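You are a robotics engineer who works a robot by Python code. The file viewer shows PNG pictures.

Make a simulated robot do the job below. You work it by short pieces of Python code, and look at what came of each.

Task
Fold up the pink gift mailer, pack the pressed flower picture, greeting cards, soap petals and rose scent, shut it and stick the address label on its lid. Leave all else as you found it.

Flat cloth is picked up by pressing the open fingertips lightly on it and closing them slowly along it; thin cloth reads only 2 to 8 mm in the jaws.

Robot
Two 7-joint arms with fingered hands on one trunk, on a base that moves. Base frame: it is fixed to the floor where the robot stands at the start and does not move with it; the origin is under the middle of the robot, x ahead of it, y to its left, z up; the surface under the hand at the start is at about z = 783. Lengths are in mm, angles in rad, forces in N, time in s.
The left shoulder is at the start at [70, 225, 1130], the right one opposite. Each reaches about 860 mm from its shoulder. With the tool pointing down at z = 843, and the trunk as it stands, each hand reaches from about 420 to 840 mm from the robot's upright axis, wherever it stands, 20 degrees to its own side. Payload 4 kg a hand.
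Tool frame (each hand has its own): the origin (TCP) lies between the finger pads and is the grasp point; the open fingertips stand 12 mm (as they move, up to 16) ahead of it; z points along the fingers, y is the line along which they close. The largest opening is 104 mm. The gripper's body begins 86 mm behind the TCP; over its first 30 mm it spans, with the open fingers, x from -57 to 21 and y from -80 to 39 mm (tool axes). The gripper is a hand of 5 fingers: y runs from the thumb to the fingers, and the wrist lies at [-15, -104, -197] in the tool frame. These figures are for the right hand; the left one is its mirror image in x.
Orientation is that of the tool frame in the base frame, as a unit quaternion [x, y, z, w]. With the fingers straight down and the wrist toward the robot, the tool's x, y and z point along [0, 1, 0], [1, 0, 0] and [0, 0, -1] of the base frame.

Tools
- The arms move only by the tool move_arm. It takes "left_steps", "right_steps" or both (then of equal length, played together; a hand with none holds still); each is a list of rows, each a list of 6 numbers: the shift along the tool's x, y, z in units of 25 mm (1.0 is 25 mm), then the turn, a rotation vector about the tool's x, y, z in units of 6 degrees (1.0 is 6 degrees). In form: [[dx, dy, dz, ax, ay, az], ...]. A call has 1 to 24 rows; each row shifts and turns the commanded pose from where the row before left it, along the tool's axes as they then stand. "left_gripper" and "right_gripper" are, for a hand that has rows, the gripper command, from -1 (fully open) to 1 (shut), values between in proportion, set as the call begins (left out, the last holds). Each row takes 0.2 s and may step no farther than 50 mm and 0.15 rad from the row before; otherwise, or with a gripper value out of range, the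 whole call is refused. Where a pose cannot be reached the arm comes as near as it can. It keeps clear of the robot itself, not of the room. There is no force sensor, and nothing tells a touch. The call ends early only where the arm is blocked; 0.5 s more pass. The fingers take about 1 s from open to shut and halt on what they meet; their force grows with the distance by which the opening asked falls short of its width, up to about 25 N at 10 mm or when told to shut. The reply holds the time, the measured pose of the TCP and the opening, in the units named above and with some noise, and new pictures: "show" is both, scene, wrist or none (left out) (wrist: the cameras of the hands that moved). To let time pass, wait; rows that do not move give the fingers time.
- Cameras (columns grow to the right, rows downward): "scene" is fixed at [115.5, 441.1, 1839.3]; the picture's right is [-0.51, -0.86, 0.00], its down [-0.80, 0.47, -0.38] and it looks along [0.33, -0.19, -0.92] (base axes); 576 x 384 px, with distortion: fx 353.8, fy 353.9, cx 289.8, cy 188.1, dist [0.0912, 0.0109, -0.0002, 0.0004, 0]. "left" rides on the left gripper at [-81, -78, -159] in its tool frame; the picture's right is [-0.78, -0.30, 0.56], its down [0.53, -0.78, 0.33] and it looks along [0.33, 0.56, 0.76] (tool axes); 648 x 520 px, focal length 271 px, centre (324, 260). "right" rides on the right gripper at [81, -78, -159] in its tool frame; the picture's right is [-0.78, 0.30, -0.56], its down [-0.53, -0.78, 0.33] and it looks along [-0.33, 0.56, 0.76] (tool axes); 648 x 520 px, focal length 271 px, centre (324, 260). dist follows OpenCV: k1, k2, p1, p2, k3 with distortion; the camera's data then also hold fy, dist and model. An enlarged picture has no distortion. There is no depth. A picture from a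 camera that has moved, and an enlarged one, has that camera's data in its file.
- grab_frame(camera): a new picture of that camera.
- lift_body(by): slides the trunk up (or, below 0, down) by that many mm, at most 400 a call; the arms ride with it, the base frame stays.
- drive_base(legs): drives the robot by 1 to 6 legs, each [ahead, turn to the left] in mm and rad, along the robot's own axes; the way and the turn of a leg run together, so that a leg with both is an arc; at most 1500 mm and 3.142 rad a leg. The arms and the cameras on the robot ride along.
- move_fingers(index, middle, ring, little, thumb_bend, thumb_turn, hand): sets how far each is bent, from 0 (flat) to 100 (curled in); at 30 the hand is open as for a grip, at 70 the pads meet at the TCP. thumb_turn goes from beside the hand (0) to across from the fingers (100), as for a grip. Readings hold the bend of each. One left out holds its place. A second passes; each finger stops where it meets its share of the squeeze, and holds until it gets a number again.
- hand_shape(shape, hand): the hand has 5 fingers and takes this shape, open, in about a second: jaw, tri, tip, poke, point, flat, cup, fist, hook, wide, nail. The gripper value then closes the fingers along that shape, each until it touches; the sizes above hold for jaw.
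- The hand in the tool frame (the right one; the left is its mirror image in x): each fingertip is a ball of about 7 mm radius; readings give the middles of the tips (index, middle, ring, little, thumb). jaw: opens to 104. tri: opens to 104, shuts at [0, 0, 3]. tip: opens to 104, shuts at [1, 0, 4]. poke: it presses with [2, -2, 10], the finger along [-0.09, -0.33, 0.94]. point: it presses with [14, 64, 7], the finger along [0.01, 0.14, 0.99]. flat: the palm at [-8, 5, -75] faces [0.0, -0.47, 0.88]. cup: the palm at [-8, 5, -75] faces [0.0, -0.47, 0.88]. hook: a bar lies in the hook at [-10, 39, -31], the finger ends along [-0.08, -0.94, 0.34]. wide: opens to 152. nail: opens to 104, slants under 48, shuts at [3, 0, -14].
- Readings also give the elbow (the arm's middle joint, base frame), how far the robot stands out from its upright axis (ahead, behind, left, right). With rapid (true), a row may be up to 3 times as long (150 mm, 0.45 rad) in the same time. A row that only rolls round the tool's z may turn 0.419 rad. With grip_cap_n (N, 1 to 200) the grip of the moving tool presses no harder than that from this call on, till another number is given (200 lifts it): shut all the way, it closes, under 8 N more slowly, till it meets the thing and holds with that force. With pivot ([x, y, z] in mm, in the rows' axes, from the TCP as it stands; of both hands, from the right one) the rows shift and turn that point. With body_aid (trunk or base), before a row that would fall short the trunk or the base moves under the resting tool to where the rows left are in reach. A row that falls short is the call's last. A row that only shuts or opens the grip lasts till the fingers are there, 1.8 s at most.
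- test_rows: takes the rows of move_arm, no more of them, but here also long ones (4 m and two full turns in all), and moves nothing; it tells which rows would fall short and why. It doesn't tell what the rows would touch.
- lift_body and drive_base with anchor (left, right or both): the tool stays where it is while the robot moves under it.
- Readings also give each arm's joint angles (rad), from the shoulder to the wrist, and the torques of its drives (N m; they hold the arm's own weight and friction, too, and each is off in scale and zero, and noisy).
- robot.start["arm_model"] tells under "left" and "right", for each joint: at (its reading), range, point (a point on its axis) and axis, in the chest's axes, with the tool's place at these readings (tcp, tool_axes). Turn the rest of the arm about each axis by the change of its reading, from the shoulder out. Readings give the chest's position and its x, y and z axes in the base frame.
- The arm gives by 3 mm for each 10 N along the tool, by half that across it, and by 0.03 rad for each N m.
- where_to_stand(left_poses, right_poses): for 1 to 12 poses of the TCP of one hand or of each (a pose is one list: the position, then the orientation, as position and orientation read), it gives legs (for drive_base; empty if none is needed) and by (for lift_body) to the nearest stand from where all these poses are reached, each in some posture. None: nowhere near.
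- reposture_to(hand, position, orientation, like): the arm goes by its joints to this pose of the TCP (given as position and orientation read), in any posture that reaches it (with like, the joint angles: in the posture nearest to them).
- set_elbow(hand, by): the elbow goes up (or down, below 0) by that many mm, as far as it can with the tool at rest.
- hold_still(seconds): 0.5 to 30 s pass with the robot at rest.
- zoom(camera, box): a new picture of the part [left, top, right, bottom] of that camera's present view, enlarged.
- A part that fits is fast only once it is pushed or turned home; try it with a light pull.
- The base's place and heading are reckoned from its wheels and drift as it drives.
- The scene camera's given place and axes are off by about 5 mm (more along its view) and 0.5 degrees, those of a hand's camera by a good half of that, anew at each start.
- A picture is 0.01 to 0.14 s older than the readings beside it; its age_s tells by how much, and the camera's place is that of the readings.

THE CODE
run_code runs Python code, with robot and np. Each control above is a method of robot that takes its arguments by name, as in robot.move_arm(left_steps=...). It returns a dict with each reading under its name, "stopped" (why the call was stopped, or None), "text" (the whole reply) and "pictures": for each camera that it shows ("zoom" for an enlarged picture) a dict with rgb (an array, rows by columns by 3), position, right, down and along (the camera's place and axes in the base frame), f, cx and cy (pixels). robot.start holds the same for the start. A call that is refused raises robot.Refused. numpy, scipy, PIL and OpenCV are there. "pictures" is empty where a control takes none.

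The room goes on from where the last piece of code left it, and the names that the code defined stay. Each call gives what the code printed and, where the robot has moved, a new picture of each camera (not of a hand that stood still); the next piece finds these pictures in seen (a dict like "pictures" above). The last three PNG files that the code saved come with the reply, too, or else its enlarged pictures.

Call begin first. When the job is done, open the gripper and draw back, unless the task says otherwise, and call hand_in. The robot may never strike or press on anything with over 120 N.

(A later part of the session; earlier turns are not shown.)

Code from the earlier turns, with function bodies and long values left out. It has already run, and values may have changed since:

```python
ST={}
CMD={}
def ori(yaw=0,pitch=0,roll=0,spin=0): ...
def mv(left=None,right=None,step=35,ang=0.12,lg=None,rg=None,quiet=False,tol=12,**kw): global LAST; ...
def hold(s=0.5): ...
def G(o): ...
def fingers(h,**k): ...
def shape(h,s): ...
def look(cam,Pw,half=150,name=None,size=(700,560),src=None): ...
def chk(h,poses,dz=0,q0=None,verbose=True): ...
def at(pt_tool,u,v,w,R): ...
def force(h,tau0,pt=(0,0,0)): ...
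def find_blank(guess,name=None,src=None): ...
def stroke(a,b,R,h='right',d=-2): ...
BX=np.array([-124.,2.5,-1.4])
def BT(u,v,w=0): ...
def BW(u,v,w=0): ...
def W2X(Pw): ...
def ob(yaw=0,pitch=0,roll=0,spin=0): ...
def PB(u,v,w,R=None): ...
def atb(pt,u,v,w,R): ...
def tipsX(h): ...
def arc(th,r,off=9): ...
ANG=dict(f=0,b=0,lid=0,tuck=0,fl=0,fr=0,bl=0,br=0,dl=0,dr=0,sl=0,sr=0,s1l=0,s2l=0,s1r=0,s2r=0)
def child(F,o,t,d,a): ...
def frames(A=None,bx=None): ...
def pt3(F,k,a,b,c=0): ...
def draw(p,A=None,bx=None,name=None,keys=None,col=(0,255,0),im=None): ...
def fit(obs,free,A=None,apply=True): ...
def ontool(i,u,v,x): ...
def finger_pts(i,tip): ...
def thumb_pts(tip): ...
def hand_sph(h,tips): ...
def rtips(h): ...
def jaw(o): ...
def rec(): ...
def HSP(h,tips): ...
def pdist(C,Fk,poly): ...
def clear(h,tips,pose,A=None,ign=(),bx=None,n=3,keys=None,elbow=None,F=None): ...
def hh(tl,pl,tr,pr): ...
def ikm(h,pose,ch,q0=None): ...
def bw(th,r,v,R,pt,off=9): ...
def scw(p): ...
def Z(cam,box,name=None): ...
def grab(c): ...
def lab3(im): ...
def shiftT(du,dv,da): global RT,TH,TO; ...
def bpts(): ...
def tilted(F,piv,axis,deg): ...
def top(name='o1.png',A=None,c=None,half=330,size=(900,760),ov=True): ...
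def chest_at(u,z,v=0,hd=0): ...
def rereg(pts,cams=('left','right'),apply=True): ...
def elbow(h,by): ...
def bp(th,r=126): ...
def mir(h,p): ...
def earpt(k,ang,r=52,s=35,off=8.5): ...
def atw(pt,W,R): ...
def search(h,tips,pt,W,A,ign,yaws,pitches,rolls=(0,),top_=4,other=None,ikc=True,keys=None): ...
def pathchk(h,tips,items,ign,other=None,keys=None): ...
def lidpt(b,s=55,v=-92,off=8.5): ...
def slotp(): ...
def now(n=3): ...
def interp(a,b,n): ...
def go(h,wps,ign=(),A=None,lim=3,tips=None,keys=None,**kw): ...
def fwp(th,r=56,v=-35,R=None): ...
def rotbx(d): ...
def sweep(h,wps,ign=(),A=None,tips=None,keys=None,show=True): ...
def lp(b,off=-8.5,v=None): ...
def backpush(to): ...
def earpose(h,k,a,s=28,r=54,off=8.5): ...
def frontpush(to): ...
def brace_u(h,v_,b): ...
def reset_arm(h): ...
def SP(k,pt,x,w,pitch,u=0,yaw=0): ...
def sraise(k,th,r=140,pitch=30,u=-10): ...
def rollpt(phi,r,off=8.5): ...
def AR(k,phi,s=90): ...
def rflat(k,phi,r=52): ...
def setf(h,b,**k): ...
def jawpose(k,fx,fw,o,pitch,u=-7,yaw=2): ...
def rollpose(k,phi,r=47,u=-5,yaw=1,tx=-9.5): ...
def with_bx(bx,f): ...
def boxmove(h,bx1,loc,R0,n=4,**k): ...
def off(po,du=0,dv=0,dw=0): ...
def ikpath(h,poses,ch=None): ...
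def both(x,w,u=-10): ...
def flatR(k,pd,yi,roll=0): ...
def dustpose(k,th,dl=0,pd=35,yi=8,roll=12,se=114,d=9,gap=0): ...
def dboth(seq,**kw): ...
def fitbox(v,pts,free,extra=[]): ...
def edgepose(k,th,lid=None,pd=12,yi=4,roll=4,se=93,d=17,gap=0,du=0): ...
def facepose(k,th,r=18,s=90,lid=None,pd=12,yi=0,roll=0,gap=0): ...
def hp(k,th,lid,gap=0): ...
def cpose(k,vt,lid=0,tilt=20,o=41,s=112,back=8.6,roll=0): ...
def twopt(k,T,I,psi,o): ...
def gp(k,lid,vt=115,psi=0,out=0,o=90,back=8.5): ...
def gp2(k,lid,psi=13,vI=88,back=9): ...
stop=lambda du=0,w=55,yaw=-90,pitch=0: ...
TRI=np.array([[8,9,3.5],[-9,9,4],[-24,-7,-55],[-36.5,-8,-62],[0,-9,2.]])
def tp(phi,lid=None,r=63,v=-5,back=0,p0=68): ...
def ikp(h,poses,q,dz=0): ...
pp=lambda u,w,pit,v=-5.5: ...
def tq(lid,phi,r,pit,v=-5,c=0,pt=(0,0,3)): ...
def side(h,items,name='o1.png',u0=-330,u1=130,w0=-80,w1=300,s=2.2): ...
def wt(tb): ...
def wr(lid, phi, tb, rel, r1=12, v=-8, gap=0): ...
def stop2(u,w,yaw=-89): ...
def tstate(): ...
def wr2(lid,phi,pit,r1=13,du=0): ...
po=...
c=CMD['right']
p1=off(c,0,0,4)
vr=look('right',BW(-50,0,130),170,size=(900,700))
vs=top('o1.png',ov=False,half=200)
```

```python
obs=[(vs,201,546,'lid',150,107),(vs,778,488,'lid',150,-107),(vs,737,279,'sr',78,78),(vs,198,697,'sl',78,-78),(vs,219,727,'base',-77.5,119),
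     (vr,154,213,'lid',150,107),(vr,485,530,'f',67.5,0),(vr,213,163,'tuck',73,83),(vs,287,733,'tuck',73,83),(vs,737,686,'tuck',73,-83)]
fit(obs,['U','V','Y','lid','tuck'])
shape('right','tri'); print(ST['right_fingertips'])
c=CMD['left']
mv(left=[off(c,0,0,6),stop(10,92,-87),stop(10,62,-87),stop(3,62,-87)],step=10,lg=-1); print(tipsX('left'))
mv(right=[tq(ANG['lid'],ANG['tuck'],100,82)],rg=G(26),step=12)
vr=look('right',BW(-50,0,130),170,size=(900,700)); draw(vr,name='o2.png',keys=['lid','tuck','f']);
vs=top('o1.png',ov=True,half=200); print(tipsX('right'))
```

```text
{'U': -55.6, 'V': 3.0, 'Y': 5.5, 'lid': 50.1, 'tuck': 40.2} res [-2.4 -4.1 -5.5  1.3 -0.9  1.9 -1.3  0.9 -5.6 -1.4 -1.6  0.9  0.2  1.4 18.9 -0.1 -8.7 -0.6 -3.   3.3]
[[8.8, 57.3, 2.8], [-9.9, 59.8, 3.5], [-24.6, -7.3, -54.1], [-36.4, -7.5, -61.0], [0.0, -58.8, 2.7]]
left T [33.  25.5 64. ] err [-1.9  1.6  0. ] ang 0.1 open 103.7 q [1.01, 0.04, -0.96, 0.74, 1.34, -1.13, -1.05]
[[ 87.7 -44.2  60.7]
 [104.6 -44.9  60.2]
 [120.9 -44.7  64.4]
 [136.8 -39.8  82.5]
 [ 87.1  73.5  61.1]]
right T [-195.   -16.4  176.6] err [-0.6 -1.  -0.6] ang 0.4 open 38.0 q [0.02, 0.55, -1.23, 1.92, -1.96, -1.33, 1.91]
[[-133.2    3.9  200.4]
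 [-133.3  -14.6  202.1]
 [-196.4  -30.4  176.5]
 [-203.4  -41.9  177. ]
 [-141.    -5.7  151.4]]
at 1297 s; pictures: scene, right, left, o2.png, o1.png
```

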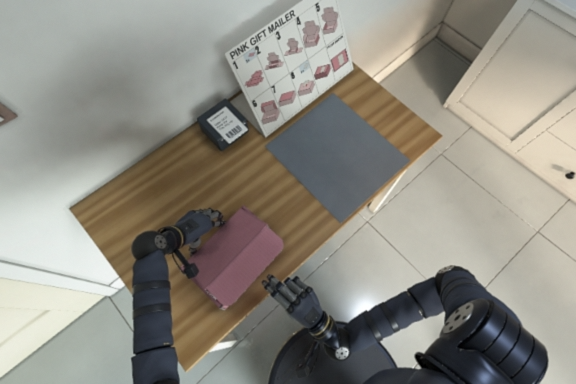

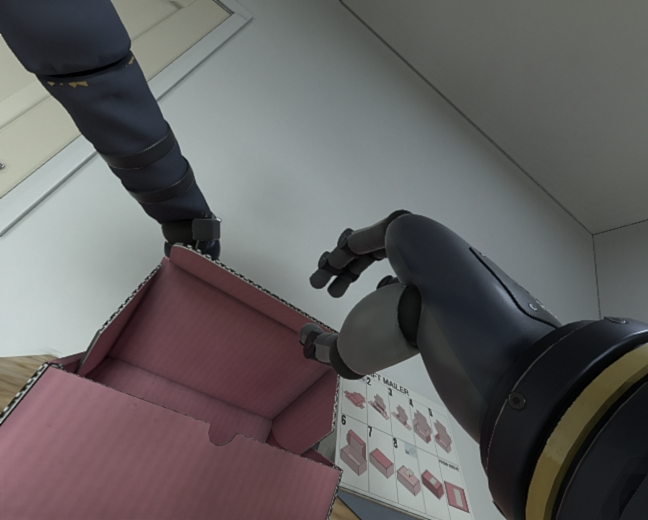

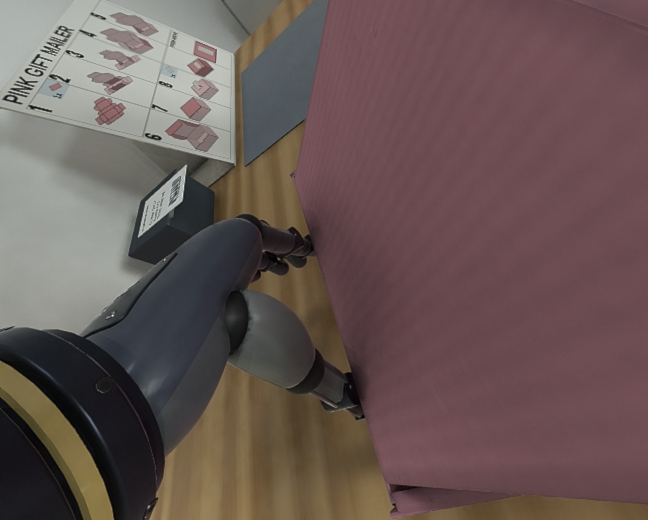

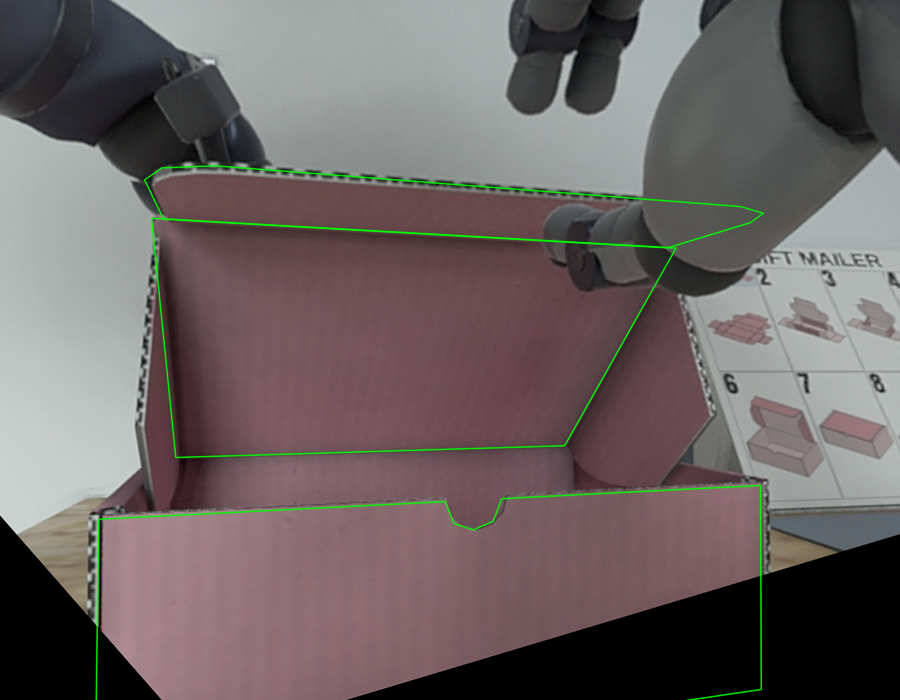

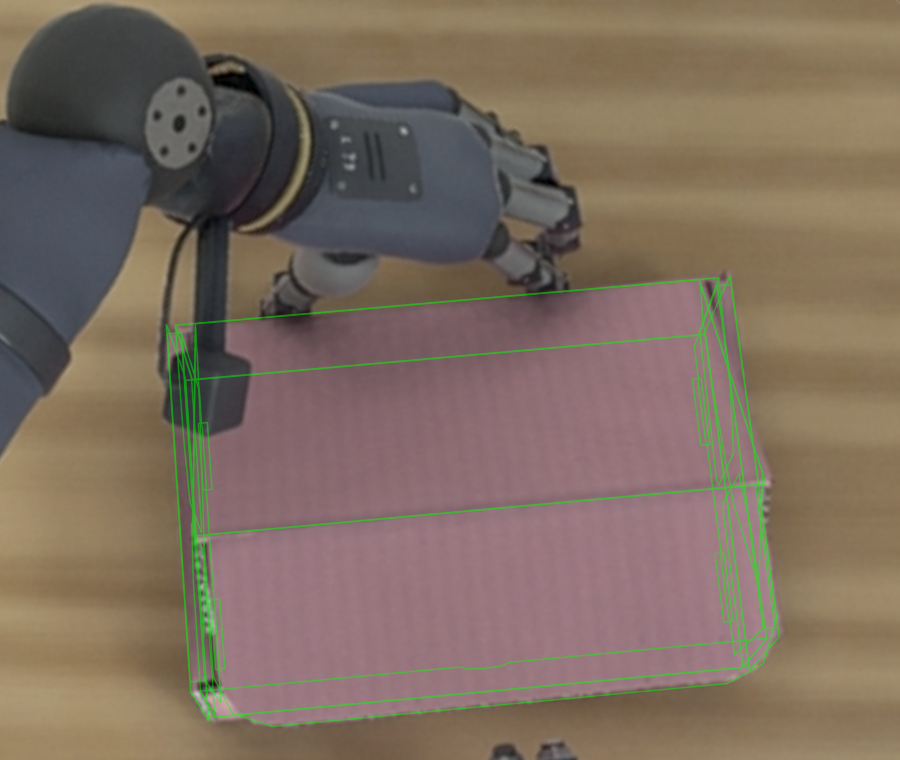

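```python
L=ANG['lid']; ph0=ANG['tuck']
pit=lambda ph: float(np.interp(ph,[40,90],[88,104]))
path=[tq(L,ph,62,pit(ph)) for ph in (48,56,64,72,80,88,94)]
ikp('right',path,ST['right_joint angles'])
for ph in (80,88,94): print(clear('right',TRI,tq(L,ph,62,pit(ph)),dict(tuck=ph),ign=[('','tuck')]))
mv(right=[tq(L,ph0,85,86),tq(L,ph0,62,88)],step=8)
mv(right=[tq(L,ph0,62,88)],rg=1,grip_cap_n=14); print(tipsX('right')[[0,1,4]],ST['right_opening'])
tauR0=np.array(ST['right_joint torques'])
mv(right=[off(p,d) for p,d in zip(path[:4],(2,3.5,4,4))],step=4,ang=0.04); print(tipsX('right')[[0,1,4]],ST['right_opening'],force('right',tauR0))
ANG['tuck']=72
vr=look('right',BW(-50,0,130),170,size=(900,700)); draw(vr,name='o2.png',keys=['lid','tuck','f']);
vs=top('o1.png',ov=True,half=200)
```

```text
[0.61, 0.56, 0.51, 0.46, 0.4, 0.35, 0.33] [0.25, 0.3, -1.25, 1.2, -2.2, -1.67, 2.34]
[(29, 'thumb1', 'f'), (49, 'middle2', 'lid'), (57, 'wring', 'table')]
[(19, 'thumb1', 'f'), (42, 'wring', 'table'), (48, 'middle2', 'lid')]
[(13, 'thumb1', 'f'), (34, 'wring', 'table'), (48, 'middle2', 'lid')]
right T [-155.6  -12.   177.5] err [ 1.  -0.2  0.8] ang 0.3 open 25.0 q [0.12, 0.5, -1.21, 1.77, -1.99, -1.34, 2.02]
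right T [-155.8  -12.   177.7] err [ 0.8 -0.2  1. ] ang 0.3 open 0.1 q [0.12, 0.5, -1.21, 1.78, -1.99, -1.34, 2.02]
[[-96.9   2.9 183.8]
 [-96.7 -13.7 184.5]
 [-97.9  -5.1 172.1]] 0.1
right T [-145.5  -11.8  146.2] err [-2.1 -1.3  2.7] ang 0.5 open 0.1 q [0.19, 0.39, -1.24, 1.44, -2.15, -1.55, 2.23]
[[-87.7   3.  152.5]
 [-88.6 -14.7 154.2]
 [-86.6  -6.2 139.6]] 0.1 [ 7.2  2.9 -4.8]
at 1303 s; pictures: scene, right, left, o2.png, o1.png
```

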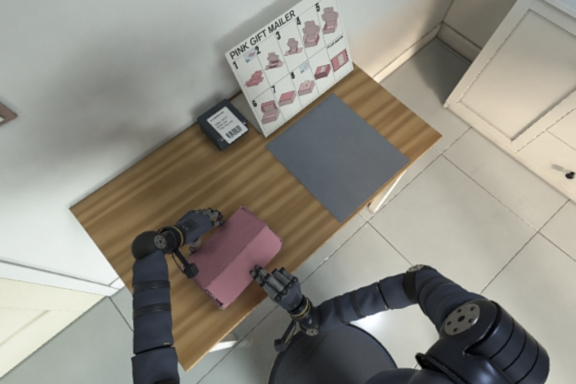

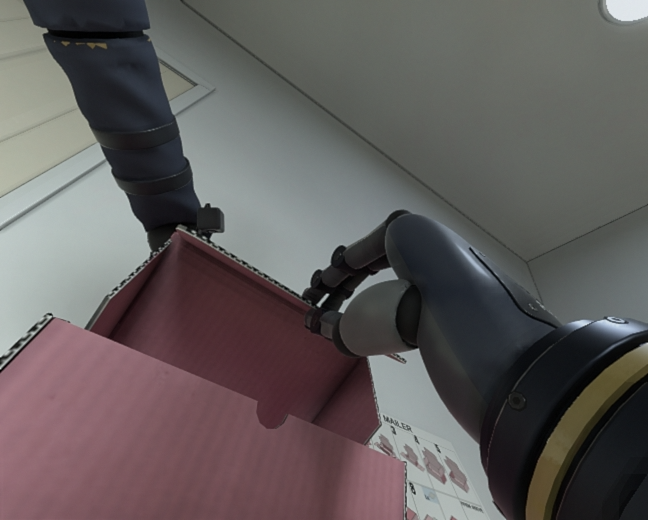

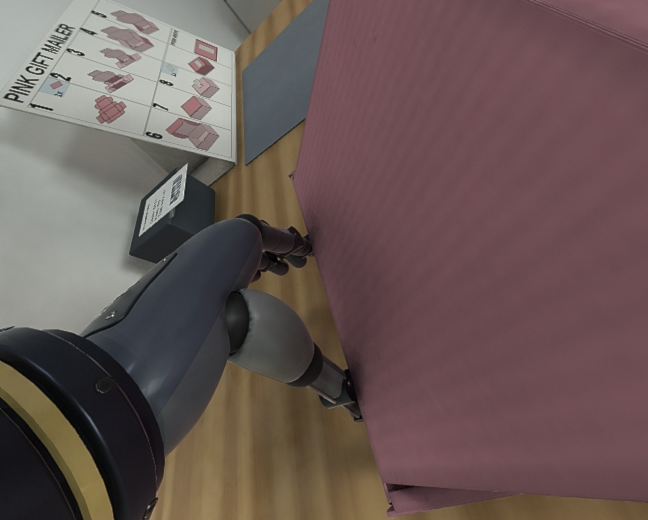

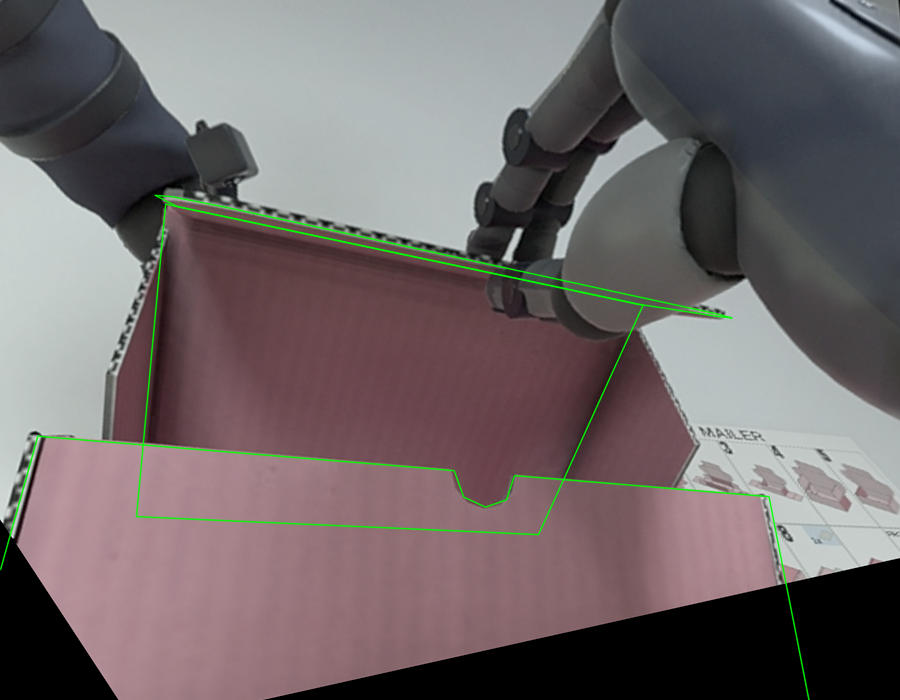

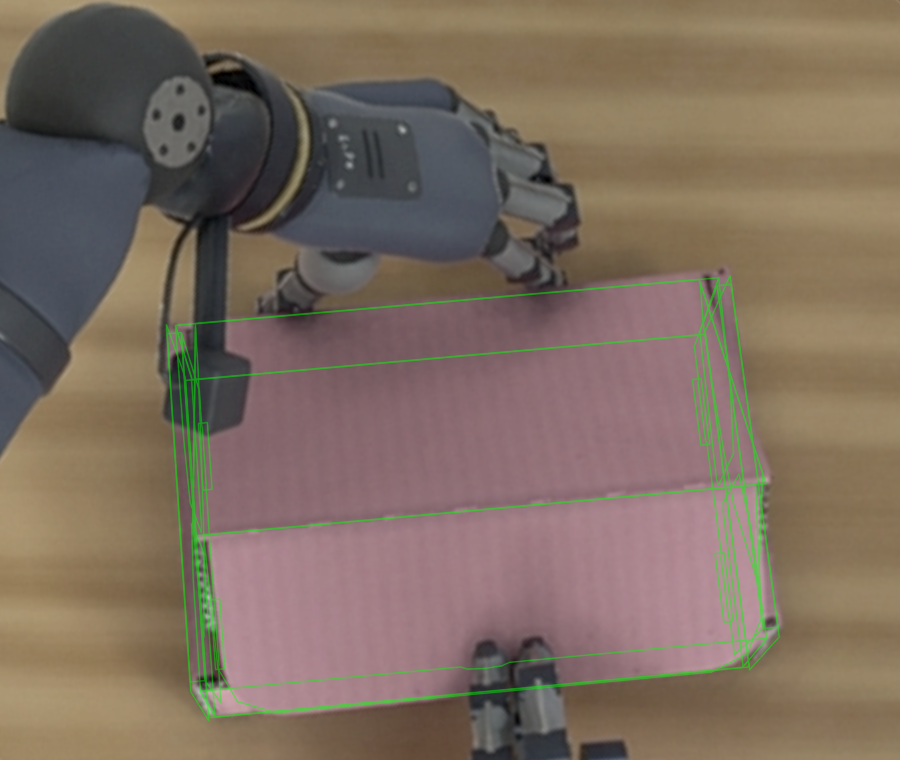

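```python
mv(right=[off(tq(L,80,62,101),4)],step=4,ang=0.04,rg=1,grip_cap_n=8)
mv(right=[off(tq(L,88,62,103),3.5),off(tq(L,96,62,104),3)],step=4,ang=0.04); print(tipsX('right')[[0,1,4]],ST['right_opening'],force('right',tauR0))
ANG['tuck']=94
vr=look('right',BW(-50,0,130),170,size=(900,700)); draw(vr,name='o2.png',keys=['lid','tuck','f']);
vs=top('o1.png',ov=True,half=200)
```

```text
right T [-141.4  -11.2  137.3] err [-3.1 -1.2  1. ] ang 0.6 open 0.1 q [0.21, 0.35, -1.24, 1.33, -2.19, -1.61, 2.28]
right T [-129.5  -10.6  126.8] err [-2.8 -1.7  2.2] ang 1.1 open 0.1 q [0.25, 0.3, -1.25, 1.18, -2.21, -1.68, 2.36]
[[-73.2   0.9 134.8]
 [-73.3 -16.3 136.4]
 [-68.   -6.9 117.9]] 0.1 [13.   7.5 -7.1]
at 1306 s; pictures: scene, right, o2.png, o1.png
```

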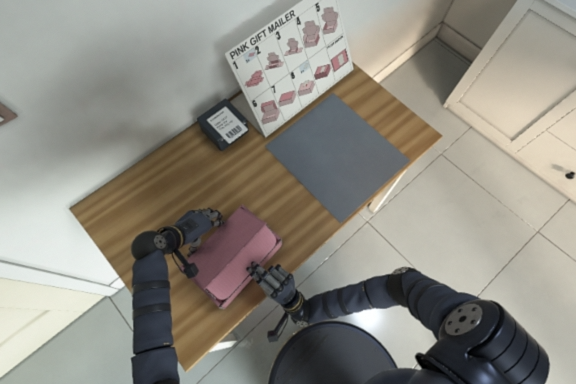

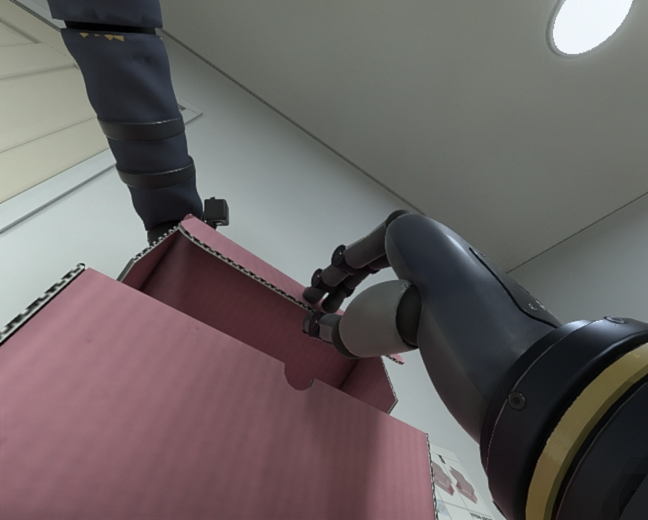

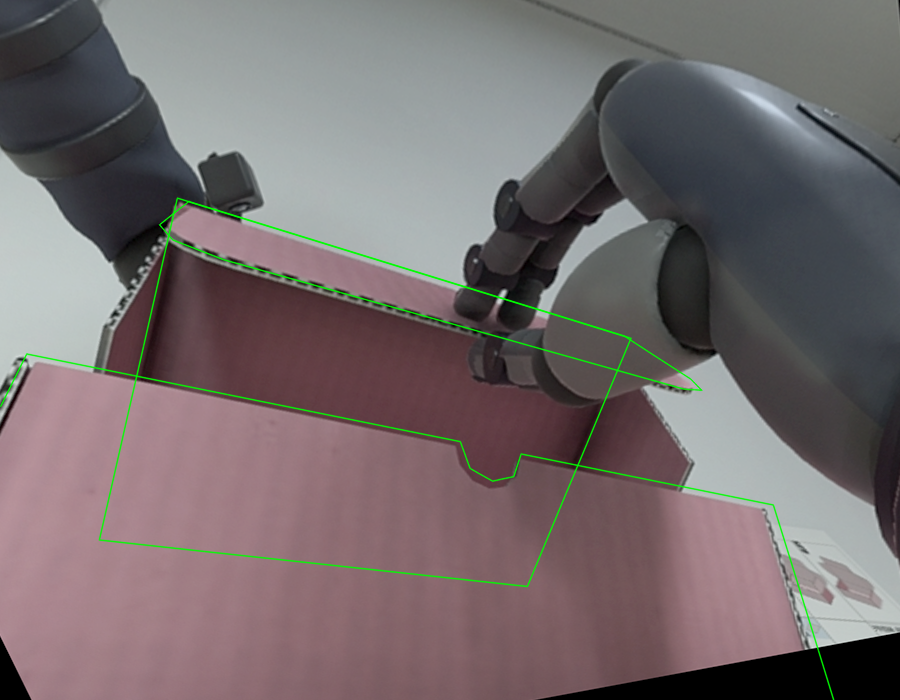

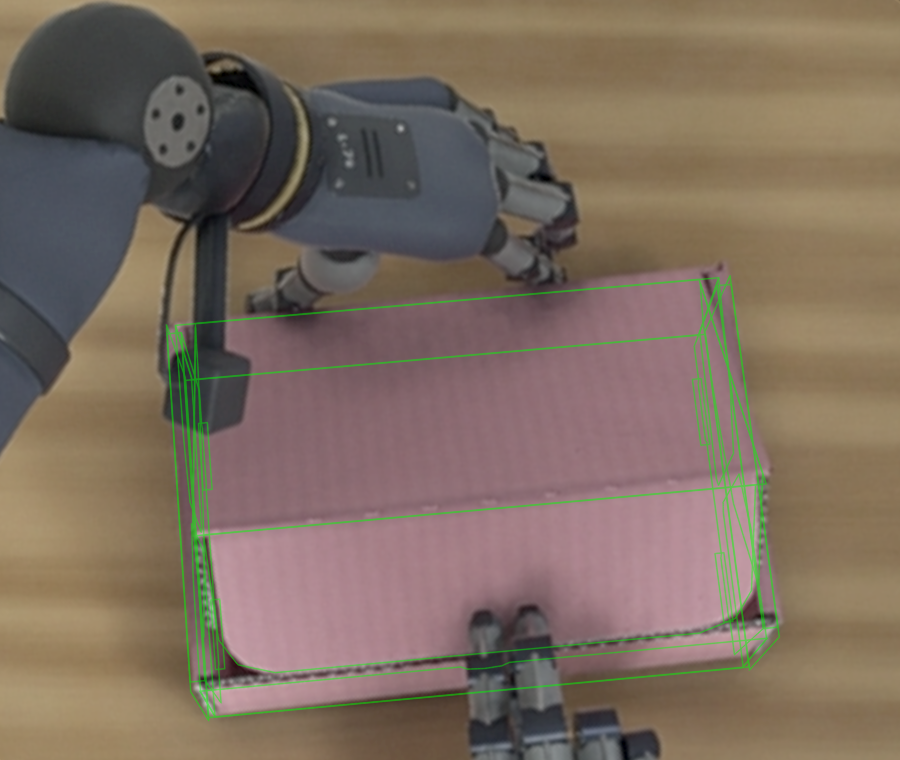

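```python
hold(5)
mv(right=[off(tq(L,86,62,102),2),off(tq(L,78,62,100),1),tq(L,72,62,98)],step=4,ang=0.04); print(force('right',tauR0))
mv(right=[tq(L,71,62,98)],rg=G(22),grip_cap_n=200)
c=CMD['right']; mv(right=[off(c,-18,0,-7),off(c,-60,0,-5)],step=10)
ANG['tuck']=70
vr=look('right',BW(-50,0,130),170,size=(900,700)); draw(vr,name='o2.png',keys=['lid','tuck','f']);
vs=top('o1.png',ov=True,half=200)
```

```text
right T [-145.8  -13.3  142.7] err [ 1.6 -2.4 -0.8] ang 0.3 open 0.1 q [0.18, 0.39, -1.24, 1.44, -2.15, -1.55, 2.22]
[ 3.1  0.8 -1.5]
right T [-147.7  -11.5  145.4] err [ 0.3 -0.6  0.9] ang 0.1 open 3.7 q [0.18, 0.4, -1.24, 1.45, -2.15, -1.54, 2.22]
right T [-207.2  -17.5  141. ] err [ 0.5 -0.8  1.5] ang 0.1 open 20.1 q [0.08, 0.44, -1.29, 1.53, -2.22, -1.61, 2.16]
at 1316 s; pictures: scene, right, o2.png, o1.png
```

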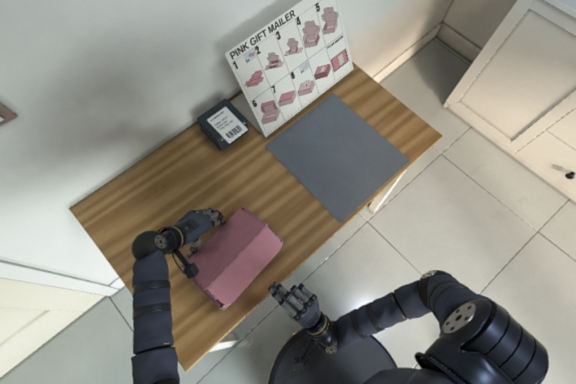

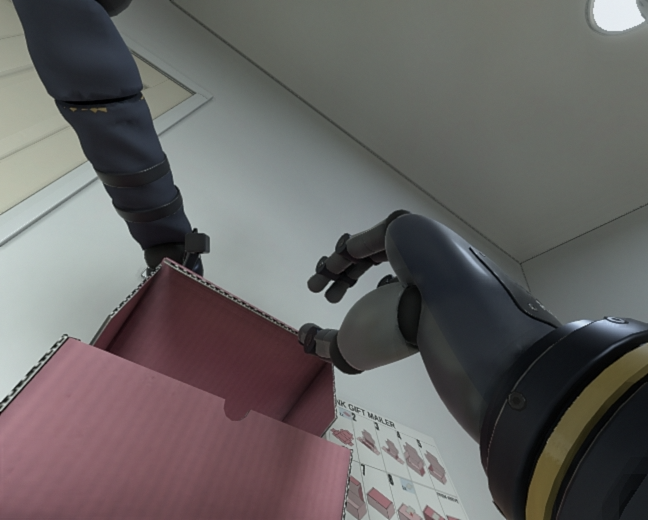

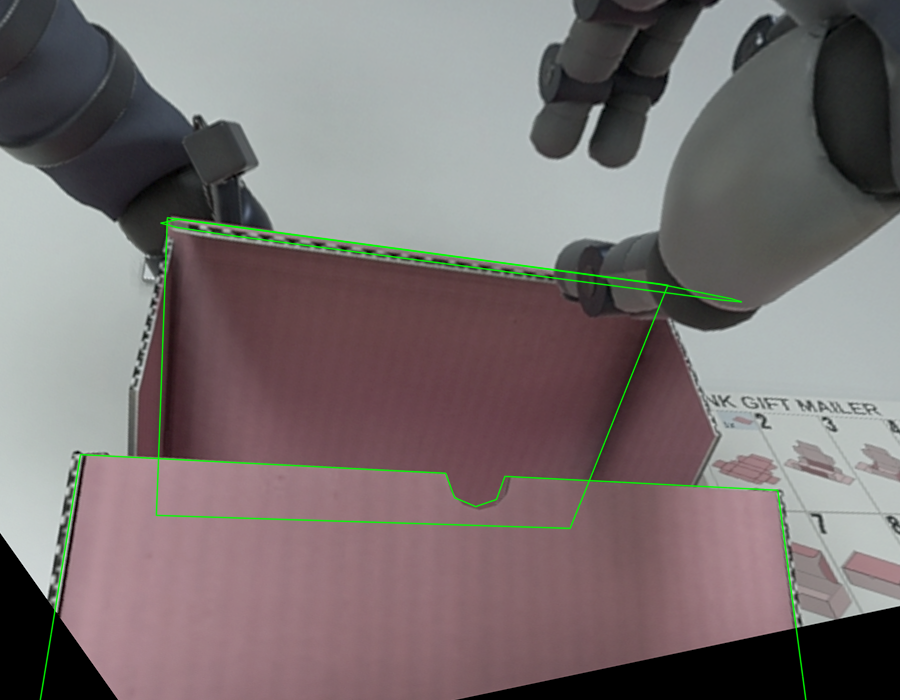

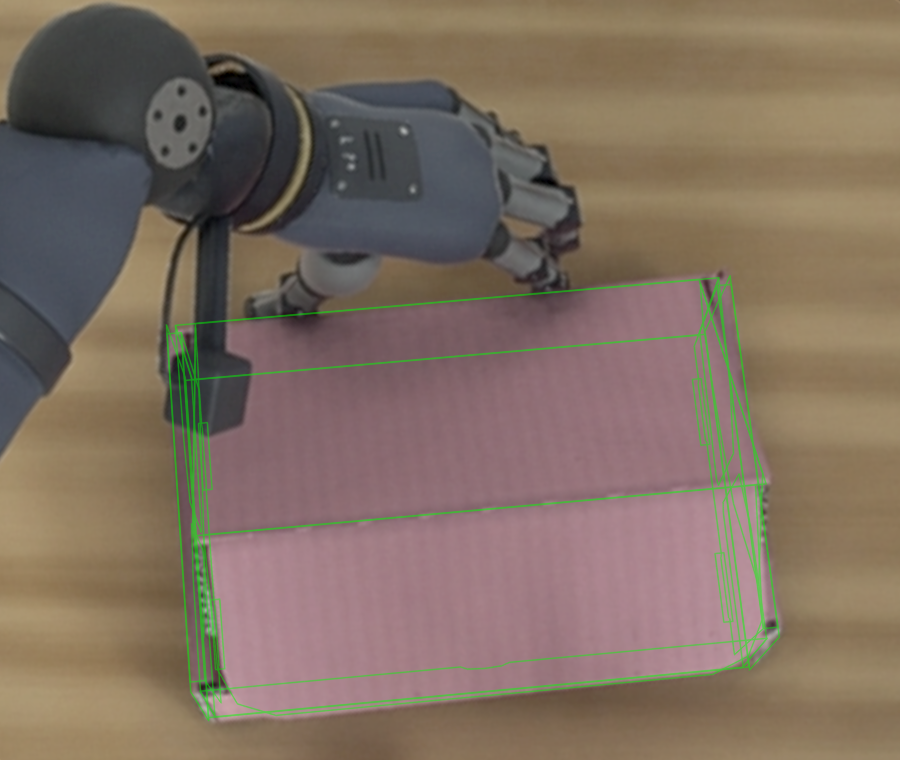

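```python
ANG.update(lid=50.5,tuck=70)
J43=jaw(43)
def cl(lid,phi,r=46,c=8.3,lean=18,v=0):
    F=frames({'tuck':phi,'lid':lid}); return atw(J43[4],pt3(F,'tuck',r,v,-c),ob(0,lid-0.5-lean))
c=CMD['right']
w1=[off(c,-10,0,30),off(cl(50.5,70,c=45),-15,0,0),cl(50.5,70,c=25)]
print(sweep('right',w1,tips=J43))
for A in [(50.5,70),(50.5,80),(50.5,90),(50.5,104),(57,104),(62,104),(67,101),(69,99)]:
    F=frames(dict(lid=A[0],tuck=A[1])); print(A,clear('right',J43,cl(*A),dict(lid=A[0],tuck=A[1]),n=4),'tip',W2X(pt3(F,'tuck',73,0)), hh(rtips('left'),CMD['left'],J43,cl(*A)))
ikp('right',w1+[cl(50.5,104),cl(67,101)],ST['right_joint angles'])
side('right',[(J43,cl(50.5,70),dict(lid=50.5,tuck=70)),(J43,cl(67,101),dict(lid=67,tuck=101))],w1=360)
```

```text
right [((47, 'thumb2', 'tuck'), 0.45, 164), ((34, 'thumb2', 'tuck'), 0.1, 80), ((16, 'thumb2', 'tuck'), 0.2, 68)]
16
(50.5, 70) [(-1, 'thumb2', 'tuck'), (7, 'middle2', 'lid'), (66, 'little2', 'dr'), (73, 'thumb2', 'f')] tip [-100.8    0.   139.2] (66, 'cam', 'index1')
(50.5, 80) [(-1, 'thumb2', 'tuck'), (3, 'middle2', 'lid'), (62, 'little2', 'dr'), (66, 'thumb2', 'f')] tip [-93.5  -0.  128.8] (65, 'cam', 'index0')
(50.5, 90) [(-1, 'thumb2', 'tuck'), (0, 'middle2', 'lid'), (59, 'thumb2', 'f'), (60, 'little2', 'dr')] tip [-84.5   0.  119.8] (64, 'cam', 'index0')
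(50.5, 104) [(-1, 'thumb2', 'tuck'), (0, 'middle2', 'lid'), (53, 'thumb2', 'f'), (58, 'little2', 'dr')] tip [-69.5   0.  110.1] (63, 'cam', 'index0')
(57, 104) [(-1, 'thumb2', 'tuck'), (0, 'middle2', 'lid'), (36, 'thumb2', 'f'), (58, 'little2', 'dr')] tip [-72.1   0.   93.3] (72, 'cam', 'index0')
(62, 104) [(-1, 'thumb2', 'tuck'), (0, 'middle2', 'lid'), (23, 'thumb2', 'f'), (58, 'little2', 'dr')] tip [-72.7   0.   80.2] (80, 'cam', 'index0')
(67, 101) [(-1, 'thumb2', 'tuck'), (0, 'middle2', 'lid'), (11, 'thumb2', 'f'), (58, 'little2', 'dr')] tip [-76.    0.   67.8] (91, 'cam', 'index0')
(69, 99) [(-1, 'thumb2', 'tuck'), (0, 'middle2', 'lid'), (7, 'thumb2', 'f'), (58, 'little2', 'dr')] tip [-78.   0.  63.] (95, 'cam', 'index0')
[0.45, 0.1, 0.2, 0.33, 0.48] [0.34, 0.55, -1.31, 2.03, -1.02, -1.27, 1.54]
at 1316 s; pictures: o1.png
```

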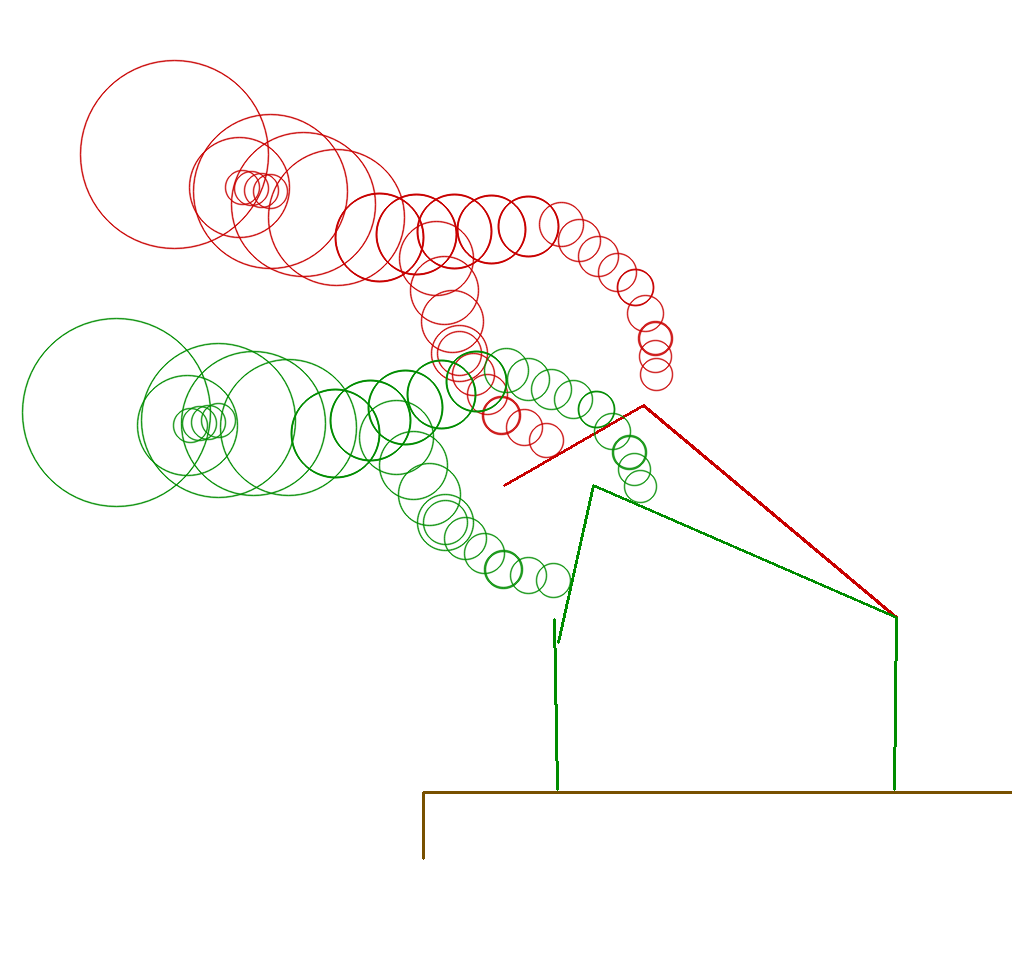

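```python
mv(left=[stop(9,62,-87)],step=5,quiet=True); shape('left','jaw'); mv(left=[stop(2.5,62,-87)],step=4,lg=-1); print(tipsX('left')[[0,4]])
mv(right=[w1[0]],step=15); shape('right','jaw')
mv(right=w1[1:],step=20,ang=0.1,rg=G(43)); print(ST['right_fingertips'])
J43=rtips('right')
tauR0=np.array(ST['right_joint torques'])
mv(right=[cl(50.5,70,c=12),cl(50.5,70),cl(50.5,80,c=7),cl(50.5,90,c=6),cl(51,102,c=5)],step=4,ang=0.04); print(tipsX('right')[[0,1,2,4]],force('right',tauR0),ST['right_fingertips'])
ANG.update(lid=51,tuck=100)
vr=look('right',BW(-60,0,110),150,size=(900,700)); draw(vr,name='o2.png',keys=['lid','tuck','f']);
vs=top('o1.png',ov=True,half=200)
```

```text
left T [33.7 24.5 64.6] err [-0.7  0.7  0.6] ang 0.1 open 101.2 q [1.01, 0.04, -0.96, 0.76, 1.33, -1.13, -1.04]
[[ 87.7 -47.3  62.6]
 [ 88.3  72.2  62.1]]
right T [-215.6  -19.4  168.6] err [ 2.  -1.8 -0.9] ang 0.1 open 20.3 q [0.07, 0.49, -1.29, 1.67, -2.22, -1.57, 2.08]
right T [-119.8   -3.9  191.9] err [ 1.7 -0.5 -0.3] ang 0.4 open 43.5 q [0.22, 0.36, -0.88, 2.32, -0.52, -1.37, 0.87]
[[6.7, 27.5, 4.6], [-11.2, 27.0, 4.2], [-27.7, 28.7, -0.9], [-42.0, 30.3, -12.0], [-0.2, -30.6, 2.8]]
right T [-96.3  -2.6 155.5] err [-1.1 -2.   0.5] ang 0.4 open 43.5 q [0.22, 0.38, -0.88, 2.18, -0.54, -1.24, 0.95]
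[[-15.4   5.2 166.3]
 [-16.  -12.8 166.4]
 [-17.2 -29.2 171.7]
 [-63.6  -1.7 138.3]] [ 4.2  1.5 -2.8] [[6.7, 27.5, 4.6], [-11.2, 27.0, 4.2], [-27.7, 28.7, -0.9], [-42.0, 30.3, -12.0], [0.2, -28.3, 2.5]]
at 1329 s; pictures: scene, right, left, o2.png, o1.png
```

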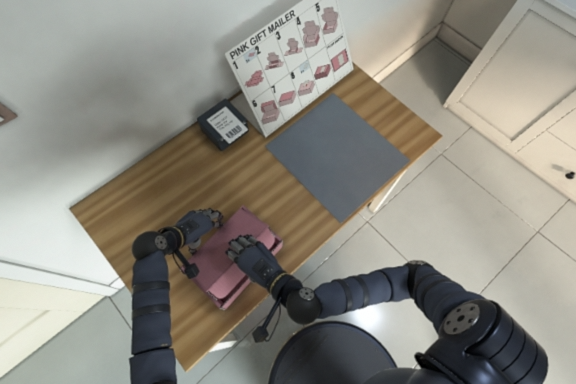

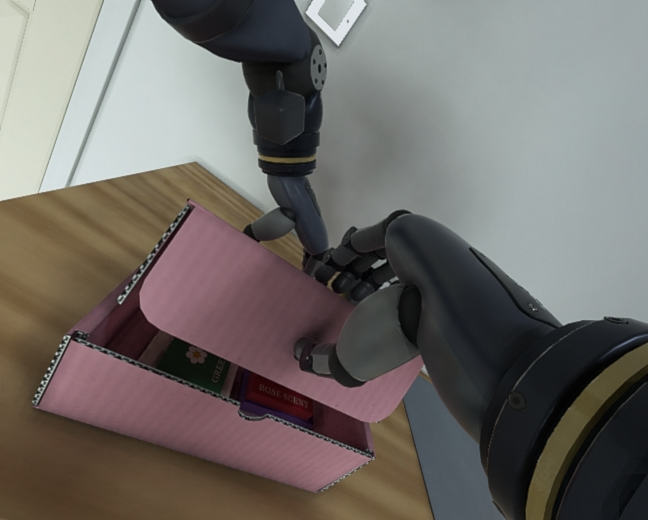

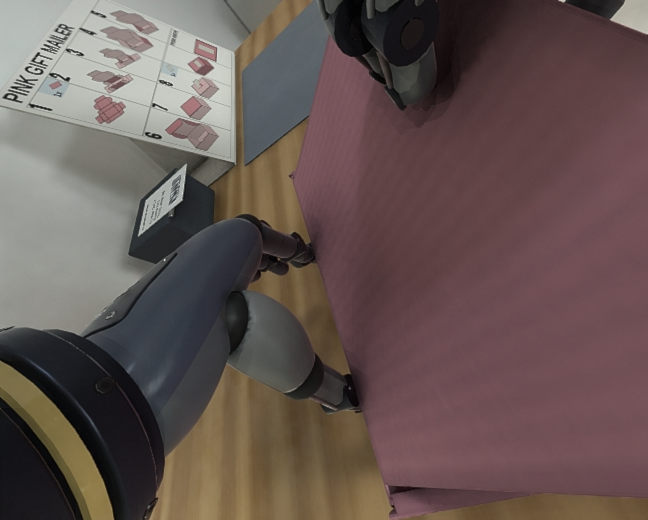

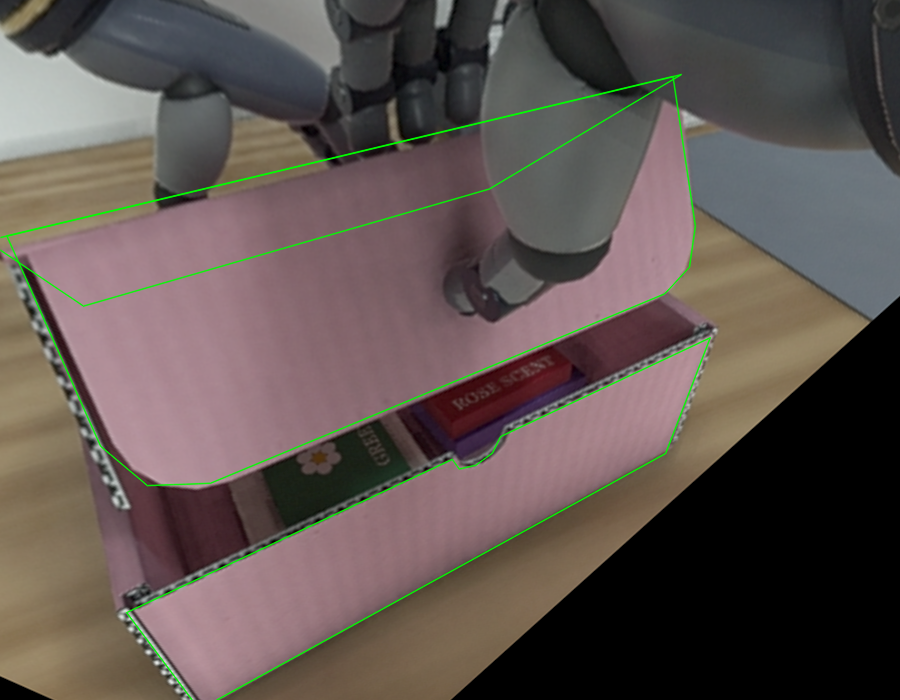

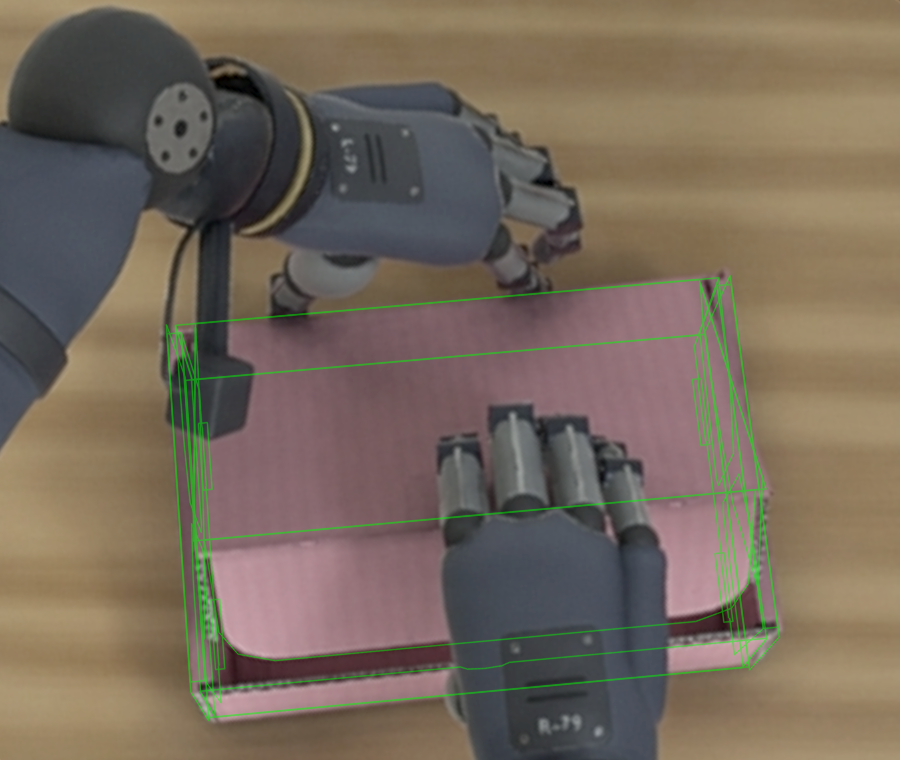

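```python
mv(right=[cl(54,103,c=5),cl(58,104,c=5)],step=4,ang=0.04); print(tipsX('right')[[0,1,2,4]],force('right',tauR0),ST['right_fingertips'])
ANG.update(lid=59.5,tuck=104)
vr=look('right',BW(-70,0,90),150,size=(900,700)); draw(vr,name='o2.png',keys=['lid','tuck','f']);
vs=top('o1.png',ov=False,half=170,c=BW(-20,0,60))
```

```text
right T [-103.4   -2.1  140.4] err [-1.3 -0.8  0.9] ang 0.4 open 42.0 q [0.12, 0.41, -0.91, 2.13, -0.77, -1.1, 1.1]
[[-23.9   6.4 154.3]
 [-24.4 -11.5 154.3]
 [-24.9 -28.2 158.8]
 [-68.3  -0.5 120.5]] [ 0.3  2.  -2.3] [[6.7, 27.5, 4.6], [-11.2, 27.0, 4.2], [-27.9, 29.4, 0.4], [-42.0, 30.3, -12.0], [0.2, -28.3, 2.5]]
at 1334 s; pictures: scene, right, o2.png, o1.png
```

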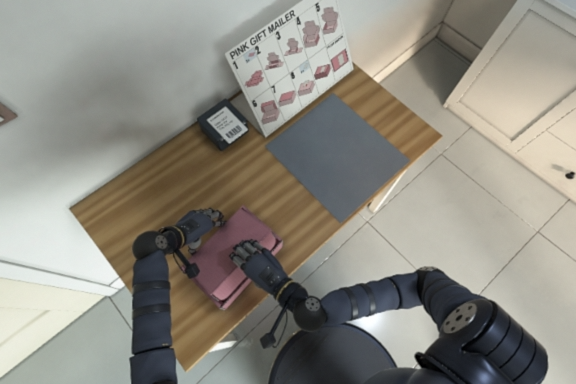

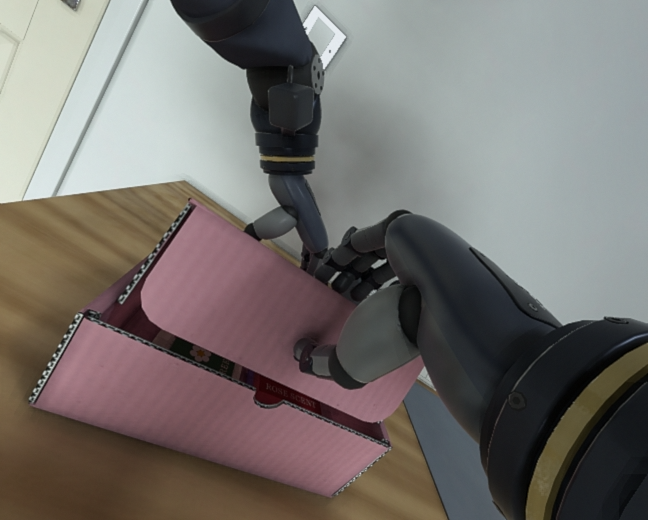

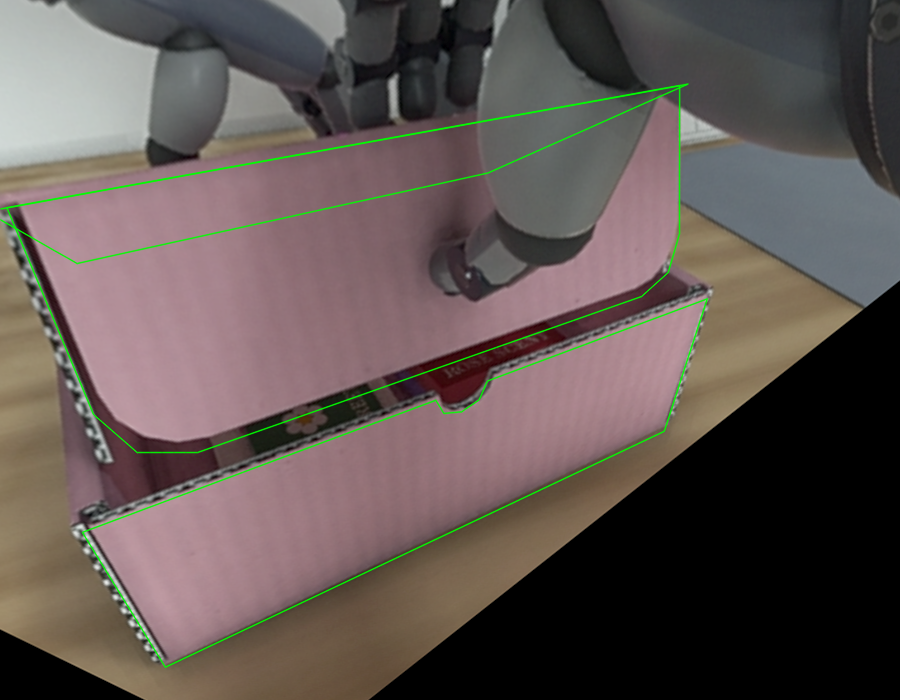

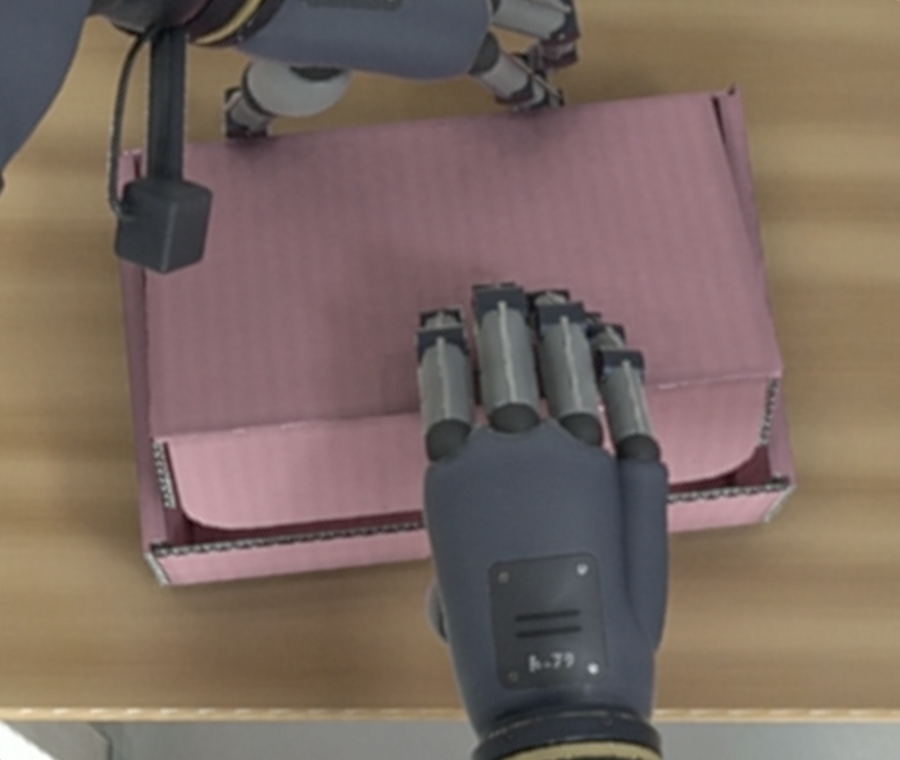

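```python
mv(right=[cl(61.5,104.5,c=5)],step=3,ang=0.04); print(tipsX('right')[[0,1,2,4]],force('right',tauR0))
vs=top('o3.png',ov=False,half=170,c=BW(-20,0,60))
mv(right=[cl(64,103.5,c=5),cl(67,102,c=5)],step=3,ang=0.04); print(tipsX('right')[[0,1,2,4]],force('right',tauR0),ST['right_fingertips'])
ANG.update(lid=67,tuck=102)
vr=look('right',BW(-70,0,90),150,size=(900,700)); draw(vr,name='o2.png',keys=['lid','tuck','f']);
vs=top('o1.png',ov=False,half=170,c=BW(-20,0,60))
```

```text
right T [-104.8   -3.9  132.1] err [ 0.3 -2.3  0.5] ang 0.4 open 42.8 q [0.09, 0.42, -0.92, 2.1, -0.89, -1.04, 1.19]
[[-26.4   4.8 147.4]
 [-27.  -13.1 147.5]
 [-29.  -29.1 151.7]
 [-68.7  -2.1 111. ]] [-0.3  0.6 -2.7]
right T [-110.4   -2.9  120. ] err [ 1.1 -0.7  0.2] ang 0.4 open 43.8 q [0.04, 0.43, -0.95, 2.03, -1.11, -0.98, 1.37]
[[-33.3   6.2 137.5]
 [-31.9 -10.8 139. ]
 [-36.2 -27.7 141.3]
 [-72.8  -0.6  96.7]] [-3.8 -0.5 -1.7] [[6.7, 27.5, 4.6], [-10.3, 29.6, 4.6], [-27.2, 28.3, -0.2], [-42.0, 30.3, -12.0], [0.1, -29.2, 2.2]]
at 1343 s; pictures: scene, right, left, o3.png, o2.png, o1.png
```

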